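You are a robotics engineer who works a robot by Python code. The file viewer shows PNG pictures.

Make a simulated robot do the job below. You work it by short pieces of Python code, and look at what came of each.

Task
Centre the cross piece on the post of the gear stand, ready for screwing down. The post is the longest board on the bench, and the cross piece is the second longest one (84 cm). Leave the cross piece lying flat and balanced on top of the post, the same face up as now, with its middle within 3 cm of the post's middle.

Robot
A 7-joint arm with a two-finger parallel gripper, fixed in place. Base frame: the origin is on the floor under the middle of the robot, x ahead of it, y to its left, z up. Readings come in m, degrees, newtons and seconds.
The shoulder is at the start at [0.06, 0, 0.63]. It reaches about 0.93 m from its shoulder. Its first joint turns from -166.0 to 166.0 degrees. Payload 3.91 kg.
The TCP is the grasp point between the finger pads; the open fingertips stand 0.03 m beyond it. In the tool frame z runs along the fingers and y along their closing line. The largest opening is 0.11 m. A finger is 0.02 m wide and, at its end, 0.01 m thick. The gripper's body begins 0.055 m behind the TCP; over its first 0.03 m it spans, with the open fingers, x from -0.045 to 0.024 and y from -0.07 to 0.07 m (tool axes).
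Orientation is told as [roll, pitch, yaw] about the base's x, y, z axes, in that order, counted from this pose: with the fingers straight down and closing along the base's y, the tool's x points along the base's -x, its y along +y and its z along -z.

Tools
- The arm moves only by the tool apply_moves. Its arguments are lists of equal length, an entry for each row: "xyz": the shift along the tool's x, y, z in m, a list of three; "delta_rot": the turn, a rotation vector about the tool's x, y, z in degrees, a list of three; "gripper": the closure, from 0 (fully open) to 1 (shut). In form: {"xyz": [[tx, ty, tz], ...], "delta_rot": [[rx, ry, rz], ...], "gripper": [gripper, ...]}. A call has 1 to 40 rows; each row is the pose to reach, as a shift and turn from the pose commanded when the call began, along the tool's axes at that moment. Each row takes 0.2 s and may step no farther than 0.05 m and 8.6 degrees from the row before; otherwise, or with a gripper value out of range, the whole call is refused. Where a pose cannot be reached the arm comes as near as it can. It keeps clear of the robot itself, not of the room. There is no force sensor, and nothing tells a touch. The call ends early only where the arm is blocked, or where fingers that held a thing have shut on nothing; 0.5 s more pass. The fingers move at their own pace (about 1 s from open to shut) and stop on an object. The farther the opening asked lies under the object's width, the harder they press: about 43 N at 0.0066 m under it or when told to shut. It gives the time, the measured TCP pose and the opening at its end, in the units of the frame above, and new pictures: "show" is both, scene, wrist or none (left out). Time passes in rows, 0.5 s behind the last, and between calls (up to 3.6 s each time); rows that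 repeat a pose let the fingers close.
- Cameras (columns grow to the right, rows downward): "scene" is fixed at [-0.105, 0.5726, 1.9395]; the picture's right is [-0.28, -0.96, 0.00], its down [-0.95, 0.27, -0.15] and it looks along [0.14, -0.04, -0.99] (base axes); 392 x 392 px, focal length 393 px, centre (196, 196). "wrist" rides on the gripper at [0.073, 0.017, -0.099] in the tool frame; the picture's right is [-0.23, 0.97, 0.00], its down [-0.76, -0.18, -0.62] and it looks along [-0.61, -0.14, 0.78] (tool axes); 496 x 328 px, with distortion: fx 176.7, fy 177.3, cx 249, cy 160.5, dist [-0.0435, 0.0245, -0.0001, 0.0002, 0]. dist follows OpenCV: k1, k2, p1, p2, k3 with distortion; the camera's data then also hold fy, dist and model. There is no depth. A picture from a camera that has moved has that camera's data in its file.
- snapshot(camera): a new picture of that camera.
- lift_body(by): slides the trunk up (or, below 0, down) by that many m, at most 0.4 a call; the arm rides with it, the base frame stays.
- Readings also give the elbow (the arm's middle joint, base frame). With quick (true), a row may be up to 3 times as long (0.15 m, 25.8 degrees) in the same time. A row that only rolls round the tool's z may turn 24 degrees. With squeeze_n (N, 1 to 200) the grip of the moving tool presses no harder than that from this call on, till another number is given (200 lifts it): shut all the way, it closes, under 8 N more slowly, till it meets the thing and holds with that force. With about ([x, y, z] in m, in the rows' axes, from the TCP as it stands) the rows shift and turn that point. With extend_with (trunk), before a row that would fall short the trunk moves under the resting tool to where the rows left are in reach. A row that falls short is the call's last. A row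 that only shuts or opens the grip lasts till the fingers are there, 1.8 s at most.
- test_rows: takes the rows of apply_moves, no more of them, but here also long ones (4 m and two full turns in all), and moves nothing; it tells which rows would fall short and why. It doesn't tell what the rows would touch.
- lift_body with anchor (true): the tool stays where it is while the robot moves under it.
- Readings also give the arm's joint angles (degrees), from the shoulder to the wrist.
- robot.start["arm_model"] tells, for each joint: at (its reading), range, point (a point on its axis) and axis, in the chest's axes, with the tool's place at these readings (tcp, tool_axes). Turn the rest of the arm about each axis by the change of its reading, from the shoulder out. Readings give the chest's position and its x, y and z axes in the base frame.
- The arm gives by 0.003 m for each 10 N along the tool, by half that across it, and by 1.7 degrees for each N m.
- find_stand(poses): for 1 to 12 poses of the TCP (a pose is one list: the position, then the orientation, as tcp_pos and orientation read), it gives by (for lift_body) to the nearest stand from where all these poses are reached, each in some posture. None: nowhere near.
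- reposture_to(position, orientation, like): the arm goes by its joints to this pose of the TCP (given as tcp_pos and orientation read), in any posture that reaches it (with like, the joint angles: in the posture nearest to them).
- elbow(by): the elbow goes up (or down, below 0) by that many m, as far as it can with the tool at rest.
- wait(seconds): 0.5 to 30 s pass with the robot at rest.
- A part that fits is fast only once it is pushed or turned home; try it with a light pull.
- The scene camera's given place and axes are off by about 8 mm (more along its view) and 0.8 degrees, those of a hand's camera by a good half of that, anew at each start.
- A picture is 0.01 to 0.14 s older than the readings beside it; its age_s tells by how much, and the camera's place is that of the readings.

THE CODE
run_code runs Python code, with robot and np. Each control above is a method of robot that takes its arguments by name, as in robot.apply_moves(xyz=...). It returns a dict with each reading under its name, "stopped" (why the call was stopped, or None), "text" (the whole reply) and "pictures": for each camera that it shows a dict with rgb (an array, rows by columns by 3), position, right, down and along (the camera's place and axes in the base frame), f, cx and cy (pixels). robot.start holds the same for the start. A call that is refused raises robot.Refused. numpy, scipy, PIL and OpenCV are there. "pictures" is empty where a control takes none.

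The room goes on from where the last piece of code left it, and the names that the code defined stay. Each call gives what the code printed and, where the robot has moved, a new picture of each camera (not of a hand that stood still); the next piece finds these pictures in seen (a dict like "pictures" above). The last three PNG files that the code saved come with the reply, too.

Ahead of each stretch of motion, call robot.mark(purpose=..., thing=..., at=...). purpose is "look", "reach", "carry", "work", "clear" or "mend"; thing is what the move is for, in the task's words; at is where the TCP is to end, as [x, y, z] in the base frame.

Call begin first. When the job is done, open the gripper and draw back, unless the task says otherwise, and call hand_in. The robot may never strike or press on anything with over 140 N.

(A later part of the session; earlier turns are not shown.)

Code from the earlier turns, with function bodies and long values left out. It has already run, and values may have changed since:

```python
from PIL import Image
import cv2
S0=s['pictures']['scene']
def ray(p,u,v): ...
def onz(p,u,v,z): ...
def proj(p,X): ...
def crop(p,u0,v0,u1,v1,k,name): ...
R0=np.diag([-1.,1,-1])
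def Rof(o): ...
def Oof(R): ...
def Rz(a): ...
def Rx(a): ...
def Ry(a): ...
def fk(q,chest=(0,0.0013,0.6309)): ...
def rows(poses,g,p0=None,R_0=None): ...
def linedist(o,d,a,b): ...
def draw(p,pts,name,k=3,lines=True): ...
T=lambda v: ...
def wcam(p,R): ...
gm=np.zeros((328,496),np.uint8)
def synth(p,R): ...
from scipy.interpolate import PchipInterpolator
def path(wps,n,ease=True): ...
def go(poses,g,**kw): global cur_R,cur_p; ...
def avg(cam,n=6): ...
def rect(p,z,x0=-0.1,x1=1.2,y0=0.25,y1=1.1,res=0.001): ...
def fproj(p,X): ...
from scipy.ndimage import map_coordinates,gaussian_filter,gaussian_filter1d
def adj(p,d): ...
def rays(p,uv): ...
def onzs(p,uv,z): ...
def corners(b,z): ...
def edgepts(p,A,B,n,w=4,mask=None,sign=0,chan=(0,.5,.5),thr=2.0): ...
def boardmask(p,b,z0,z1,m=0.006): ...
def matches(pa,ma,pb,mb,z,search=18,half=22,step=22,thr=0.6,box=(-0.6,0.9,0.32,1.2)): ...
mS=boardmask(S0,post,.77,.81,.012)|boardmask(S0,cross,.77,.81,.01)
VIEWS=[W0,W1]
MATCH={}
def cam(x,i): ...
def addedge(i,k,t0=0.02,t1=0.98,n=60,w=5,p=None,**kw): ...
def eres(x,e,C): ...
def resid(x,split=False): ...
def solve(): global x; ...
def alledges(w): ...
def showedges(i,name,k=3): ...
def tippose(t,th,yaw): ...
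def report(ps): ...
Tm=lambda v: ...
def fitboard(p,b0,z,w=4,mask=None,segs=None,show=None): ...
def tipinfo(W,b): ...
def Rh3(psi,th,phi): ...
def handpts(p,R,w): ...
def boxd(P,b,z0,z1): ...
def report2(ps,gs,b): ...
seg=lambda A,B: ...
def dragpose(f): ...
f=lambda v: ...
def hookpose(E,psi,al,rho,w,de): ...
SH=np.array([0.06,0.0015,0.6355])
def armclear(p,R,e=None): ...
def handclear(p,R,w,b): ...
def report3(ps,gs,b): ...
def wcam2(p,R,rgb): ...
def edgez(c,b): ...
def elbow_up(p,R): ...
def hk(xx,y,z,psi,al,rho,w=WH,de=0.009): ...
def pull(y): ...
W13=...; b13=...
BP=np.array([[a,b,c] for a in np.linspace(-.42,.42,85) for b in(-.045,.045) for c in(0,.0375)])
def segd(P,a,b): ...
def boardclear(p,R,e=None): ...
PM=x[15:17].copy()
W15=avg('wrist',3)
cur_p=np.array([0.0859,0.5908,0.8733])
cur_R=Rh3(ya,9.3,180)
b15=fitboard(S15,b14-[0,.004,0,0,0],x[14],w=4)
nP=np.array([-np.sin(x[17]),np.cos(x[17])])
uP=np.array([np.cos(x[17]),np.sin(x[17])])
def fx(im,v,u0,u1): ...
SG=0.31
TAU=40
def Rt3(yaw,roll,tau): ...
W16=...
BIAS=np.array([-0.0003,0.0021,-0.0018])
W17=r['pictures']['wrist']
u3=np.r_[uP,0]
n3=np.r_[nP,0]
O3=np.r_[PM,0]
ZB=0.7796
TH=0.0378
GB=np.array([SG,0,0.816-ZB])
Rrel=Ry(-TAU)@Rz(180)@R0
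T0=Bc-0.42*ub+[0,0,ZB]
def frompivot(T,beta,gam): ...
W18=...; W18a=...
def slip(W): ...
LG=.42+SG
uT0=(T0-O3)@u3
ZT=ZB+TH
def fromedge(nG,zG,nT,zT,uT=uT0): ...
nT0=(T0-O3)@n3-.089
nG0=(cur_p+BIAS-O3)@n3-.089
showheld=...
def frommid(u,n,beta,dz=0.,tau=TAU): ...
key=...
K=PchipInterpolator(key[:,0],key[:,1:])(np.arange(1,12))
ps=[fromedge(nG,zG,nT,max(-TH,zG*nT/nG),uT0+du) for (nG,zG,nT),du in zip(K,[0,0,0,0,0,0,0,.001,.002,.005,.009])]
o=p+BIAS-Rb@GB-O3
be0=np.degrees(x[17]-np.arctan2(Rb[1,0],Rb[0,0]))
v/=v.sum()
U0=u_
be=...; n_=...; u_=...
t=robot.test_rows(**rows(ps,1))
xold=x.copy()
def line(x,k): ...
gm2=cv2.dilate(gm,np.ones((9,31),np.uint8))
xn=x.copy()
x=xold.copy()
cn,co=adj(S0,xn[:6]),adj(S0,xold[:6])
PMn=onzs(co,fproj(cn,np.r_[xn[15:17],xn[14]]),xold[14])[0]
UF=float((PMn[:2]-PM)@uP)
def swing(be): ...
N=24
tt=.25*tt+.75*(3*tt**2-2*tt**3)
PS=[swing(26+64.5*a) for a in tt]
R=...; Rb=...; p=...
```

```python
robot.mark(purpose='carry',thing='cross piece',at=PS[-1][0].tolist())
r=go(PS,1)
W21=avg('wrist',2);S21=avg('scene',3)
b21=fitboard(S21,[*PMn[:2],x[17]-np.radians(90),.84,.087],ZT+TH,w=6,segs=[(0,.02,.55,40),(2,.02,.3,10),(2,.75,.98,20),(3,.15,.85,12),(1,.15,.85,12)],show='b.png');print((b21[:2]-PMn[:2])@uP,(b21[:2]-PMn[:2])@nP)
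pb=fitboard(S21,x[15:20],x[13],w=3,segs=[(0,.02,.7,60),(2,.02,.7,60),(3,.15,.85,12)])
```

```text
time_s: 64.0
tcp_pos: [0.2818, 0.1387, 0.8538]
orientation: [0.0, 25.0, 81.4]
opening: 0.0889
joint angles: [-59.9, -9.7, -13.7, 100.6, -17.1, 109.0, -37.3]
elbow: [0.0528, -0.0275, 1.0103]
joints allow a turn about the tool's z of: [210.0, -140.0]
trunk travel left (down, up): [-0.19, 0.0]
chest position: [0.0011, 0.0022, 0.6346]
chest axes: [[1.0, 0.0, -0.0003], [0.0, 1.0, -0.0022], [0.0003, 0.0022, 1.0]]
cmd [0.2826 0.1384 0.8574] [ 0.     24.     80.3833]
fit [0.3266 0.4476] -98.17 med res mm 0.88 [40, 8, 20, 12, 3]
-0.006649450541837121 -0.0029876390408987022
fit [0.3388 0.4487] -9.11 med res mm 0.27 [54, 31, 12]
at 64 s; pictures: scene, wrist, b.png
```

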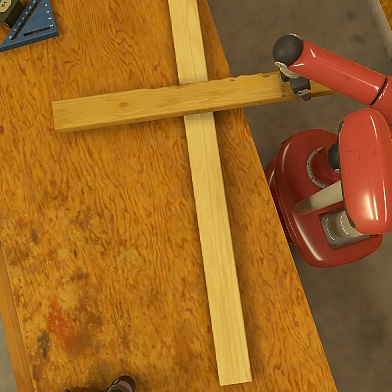

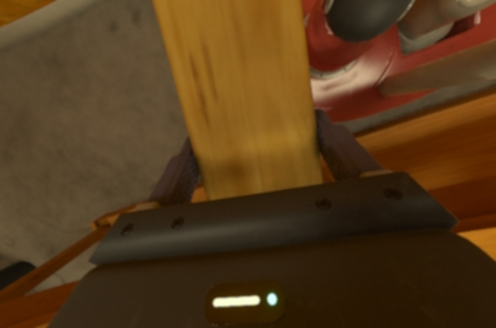

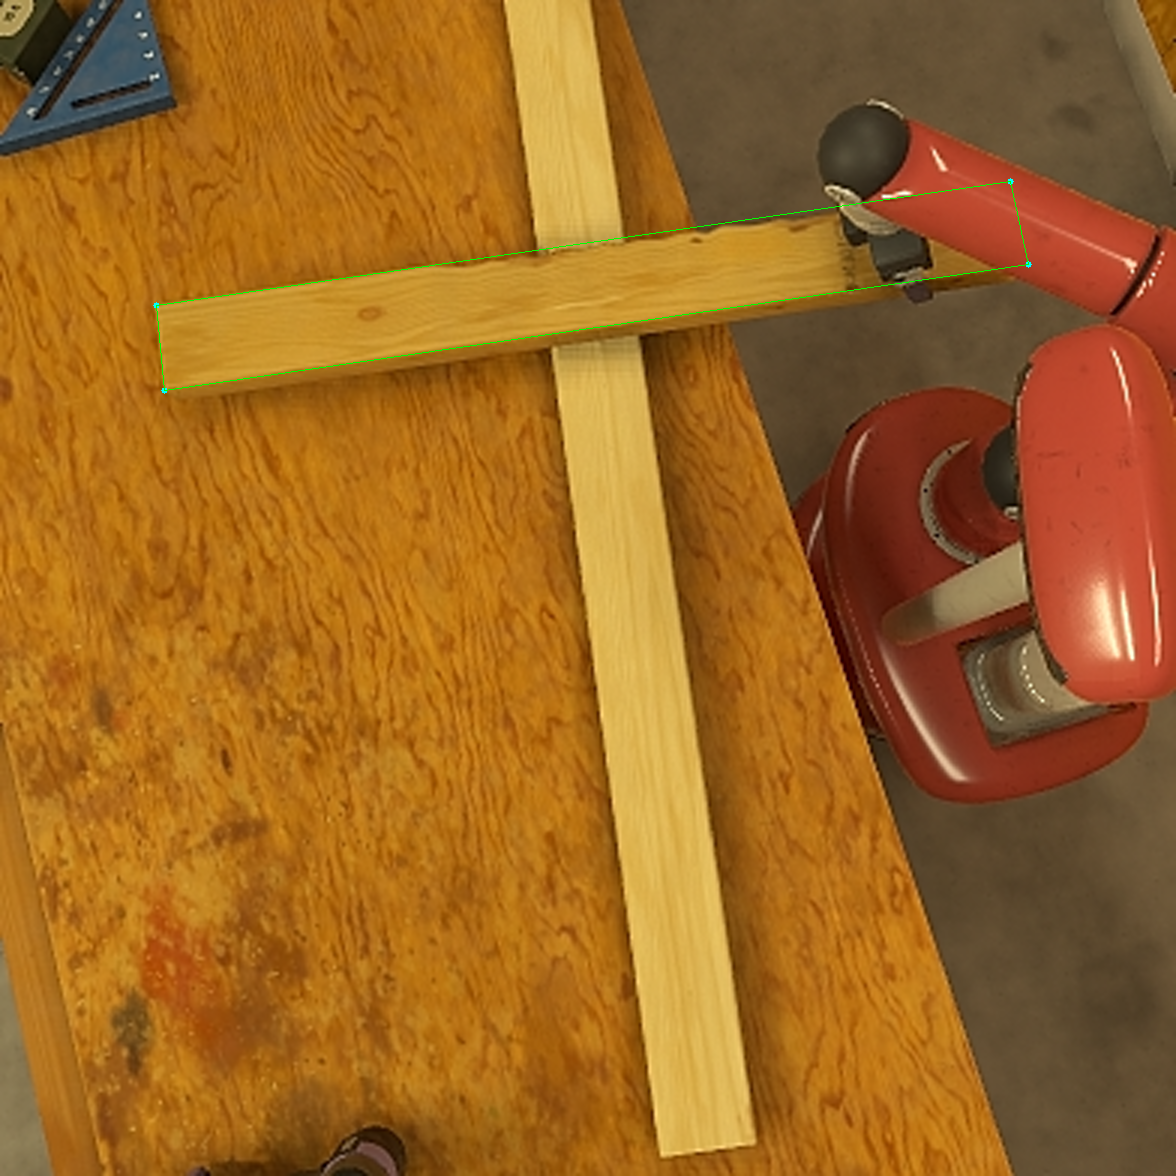

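```python
p0=cur_p.copy();yw=np.degrees(x[17])-90.5;back=-Rz(yw)[:,0]
ps=[(p0,cur_R)]+[(p0+[0,0,dz]+back*b,Rt3(yw,0,tau)) for dz,b,tau in((.005,.002,23.3),(.016,.006,21.5),(.033,.012,18.5),(.054,.018,14.5),(.075,.024,10),(.093,.029,6),(.105,.033,3.2),(.11,.035,2))]
t=robot.test_rows(**rows(ps,0));print(t['text'])
if t['text'].startswith('every'):
    robot.mark(purpose='clear',thing='cross piece',at=ps[-1][0].tolist())
    r=go(ps,0)
    S22=avg('scene',4)
    b22=fitboard(S22,b21,ZT+TH,w=3,segs=[(0,.02,.55,40),(2,.4,.98,30),(3,.15,.85,12)],show='b.png');print((b22[:2]-PMn[:2])@uP,(b22[:2]-PMn[:2])@nP)
    pb=fitboard(S22,x[15:20],x[13],w=3,segs=[(0,.02,.7,60),(2,.02,.7,60),(3,.15,.85,12)])
    W22=avg('wrist',2);C=corners(b22,ZT+TH);draw(adj(W22,xn[6:12]),[np.linspace((C[0]+C[1])/2,C[1],12),np.linspace((C[3]+C[2])/2,C[2],12),C[[1,2]]],'a.png')
    Image.fromarray(np.hstack([S0['rgb'],S22['rgb']])).resize((1568,784),Image.BICUBIC).save('c.png')
```

```text
every row is in reach
time_s: 66.6
tcp_pos: [0.289, 0.1734, 0.964]
orientation: [0.1, 2.0, 80.6]
opening: 0.1097
joint angles: [-57.8, -8.9, -15.8, 77.6, -3.8, 112.5, -39.8]
elbow: [0.057, -0.0253, 1.0139]
joints allow a turn about the tool's z of: [210.0, -140.0]
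trunk travel left (down, up): [-0.19, 0.0]
chest position: [0.0011, 0.0019, 0.6346]
chest axes: [[1.0, 0.0, -0.0004], [0.0, 1.0, -0.0017], [0.0004, 0.0017, 1.0]]
cmd [0.2885 0.1729 0.9674] [ 0.      2.     80.3833]
fit [0.3258 0.4478] -98.4 med res mm 0.99 [40, 30, 12]
-0.007508738167810903 -0.0028580732844609427
fit [0.3388 0.4486] -9.11 med res mm 0.28 [54, 31, 12]
at 67 s; pictures: scene, wrist, b.png, a.png, c.png
```

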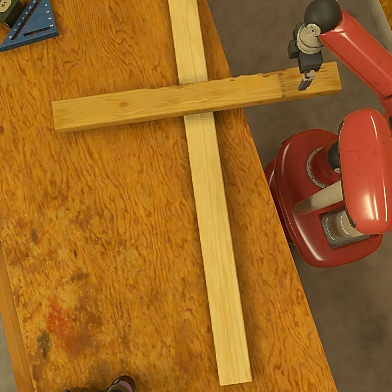

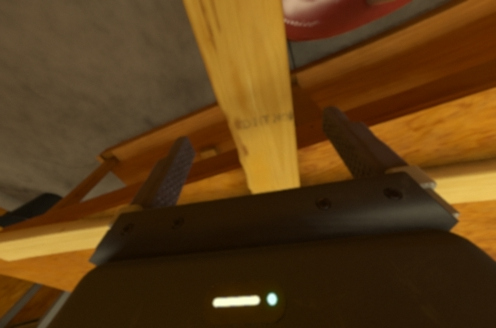

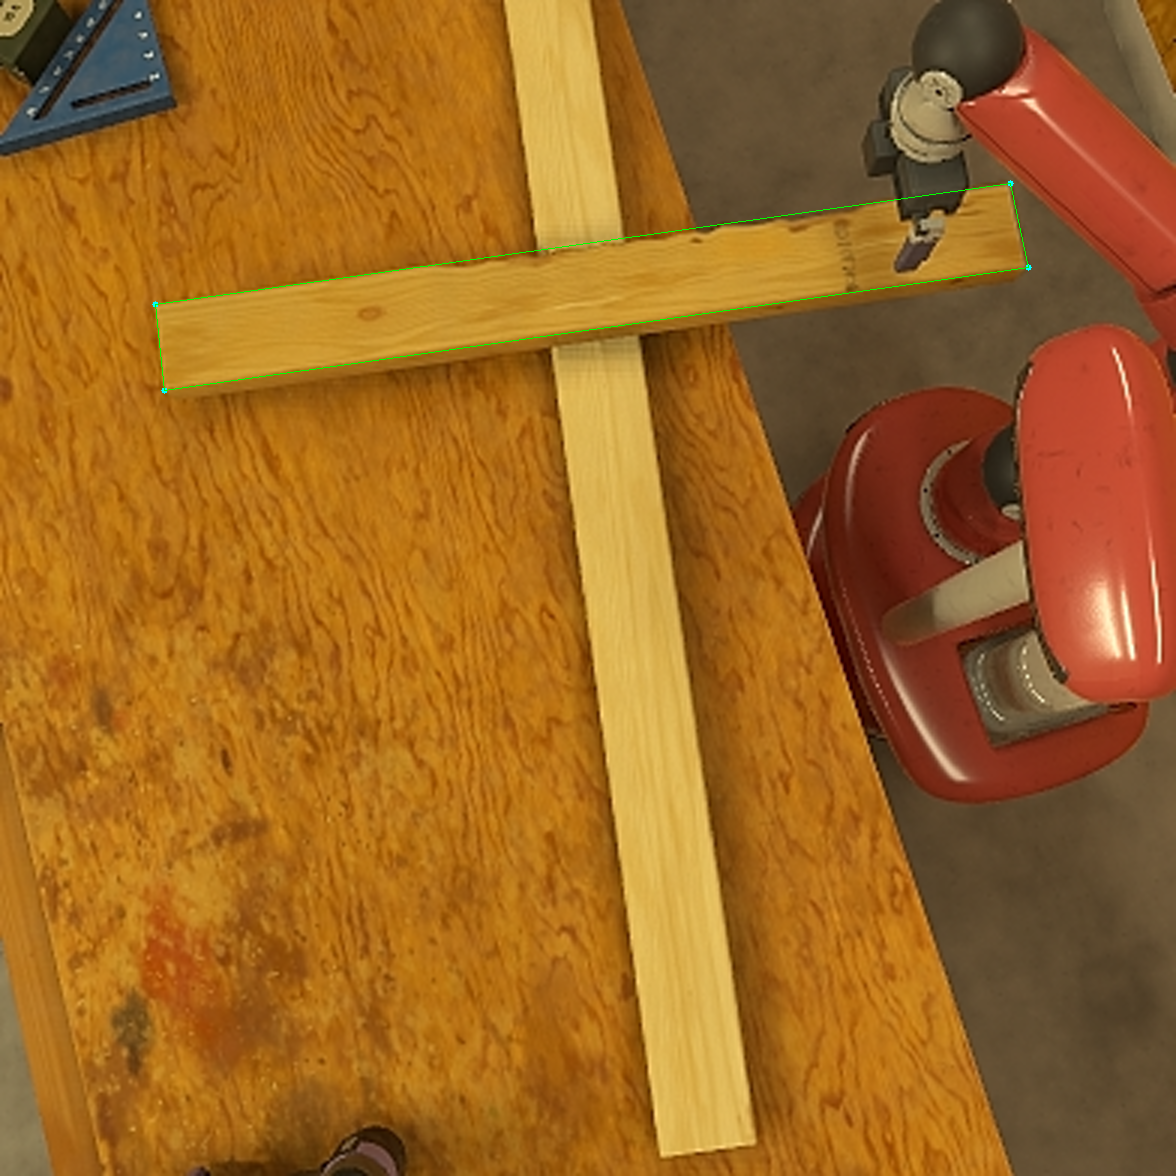

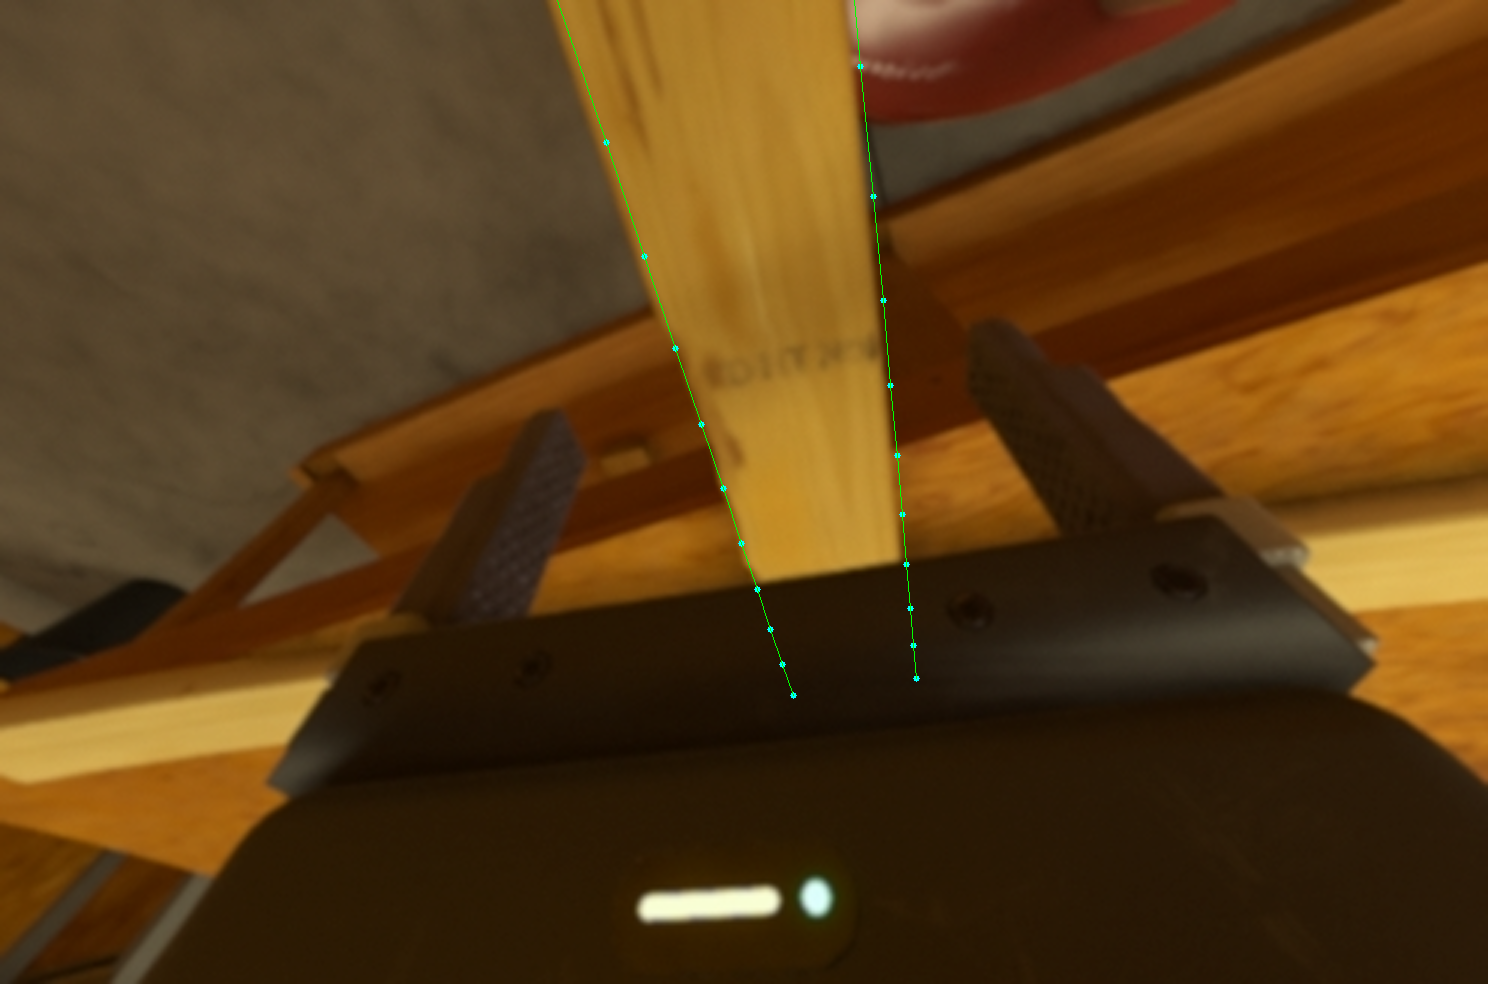

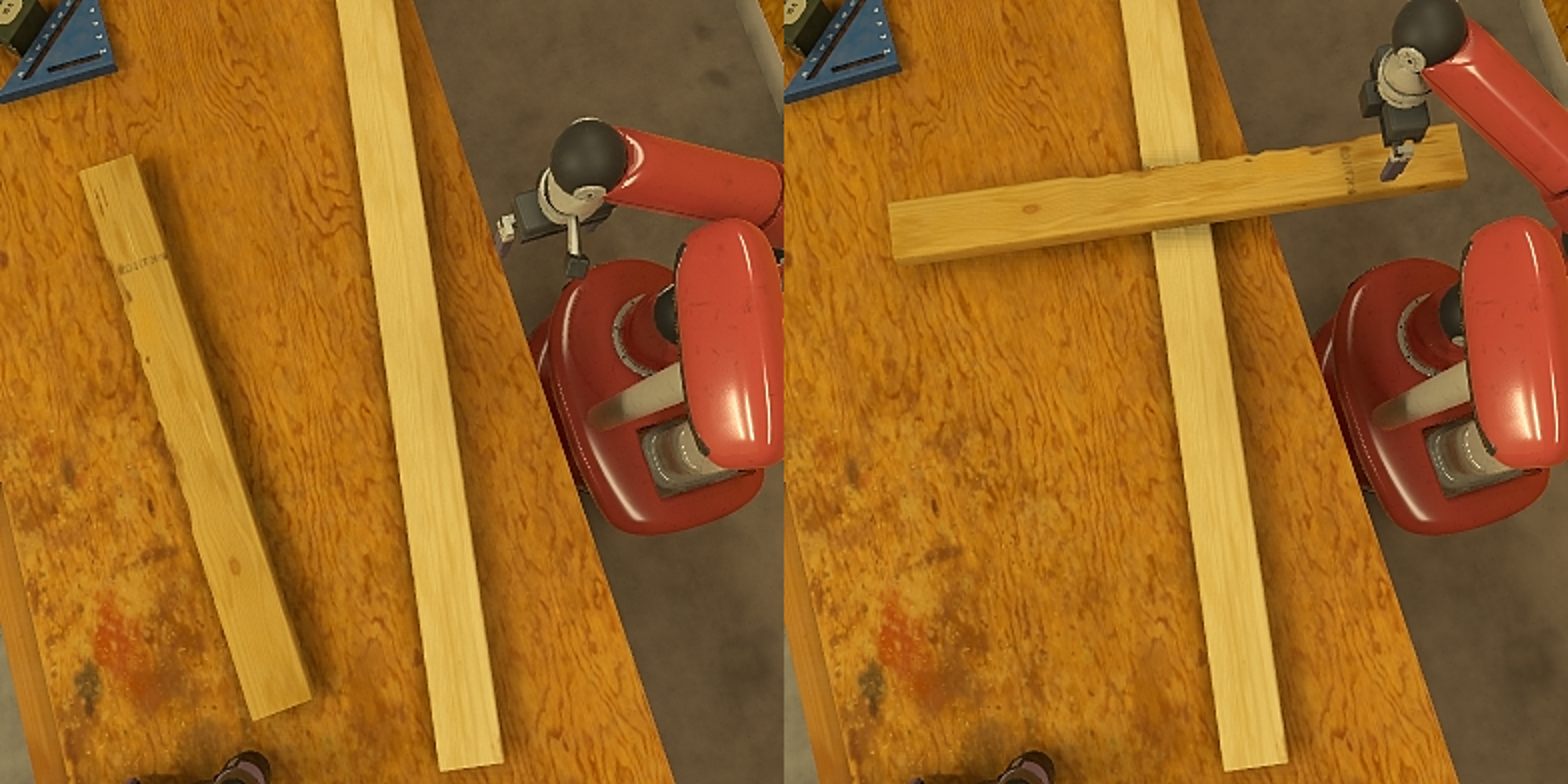

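Request:
hand_in()

```text
Handed in.
```

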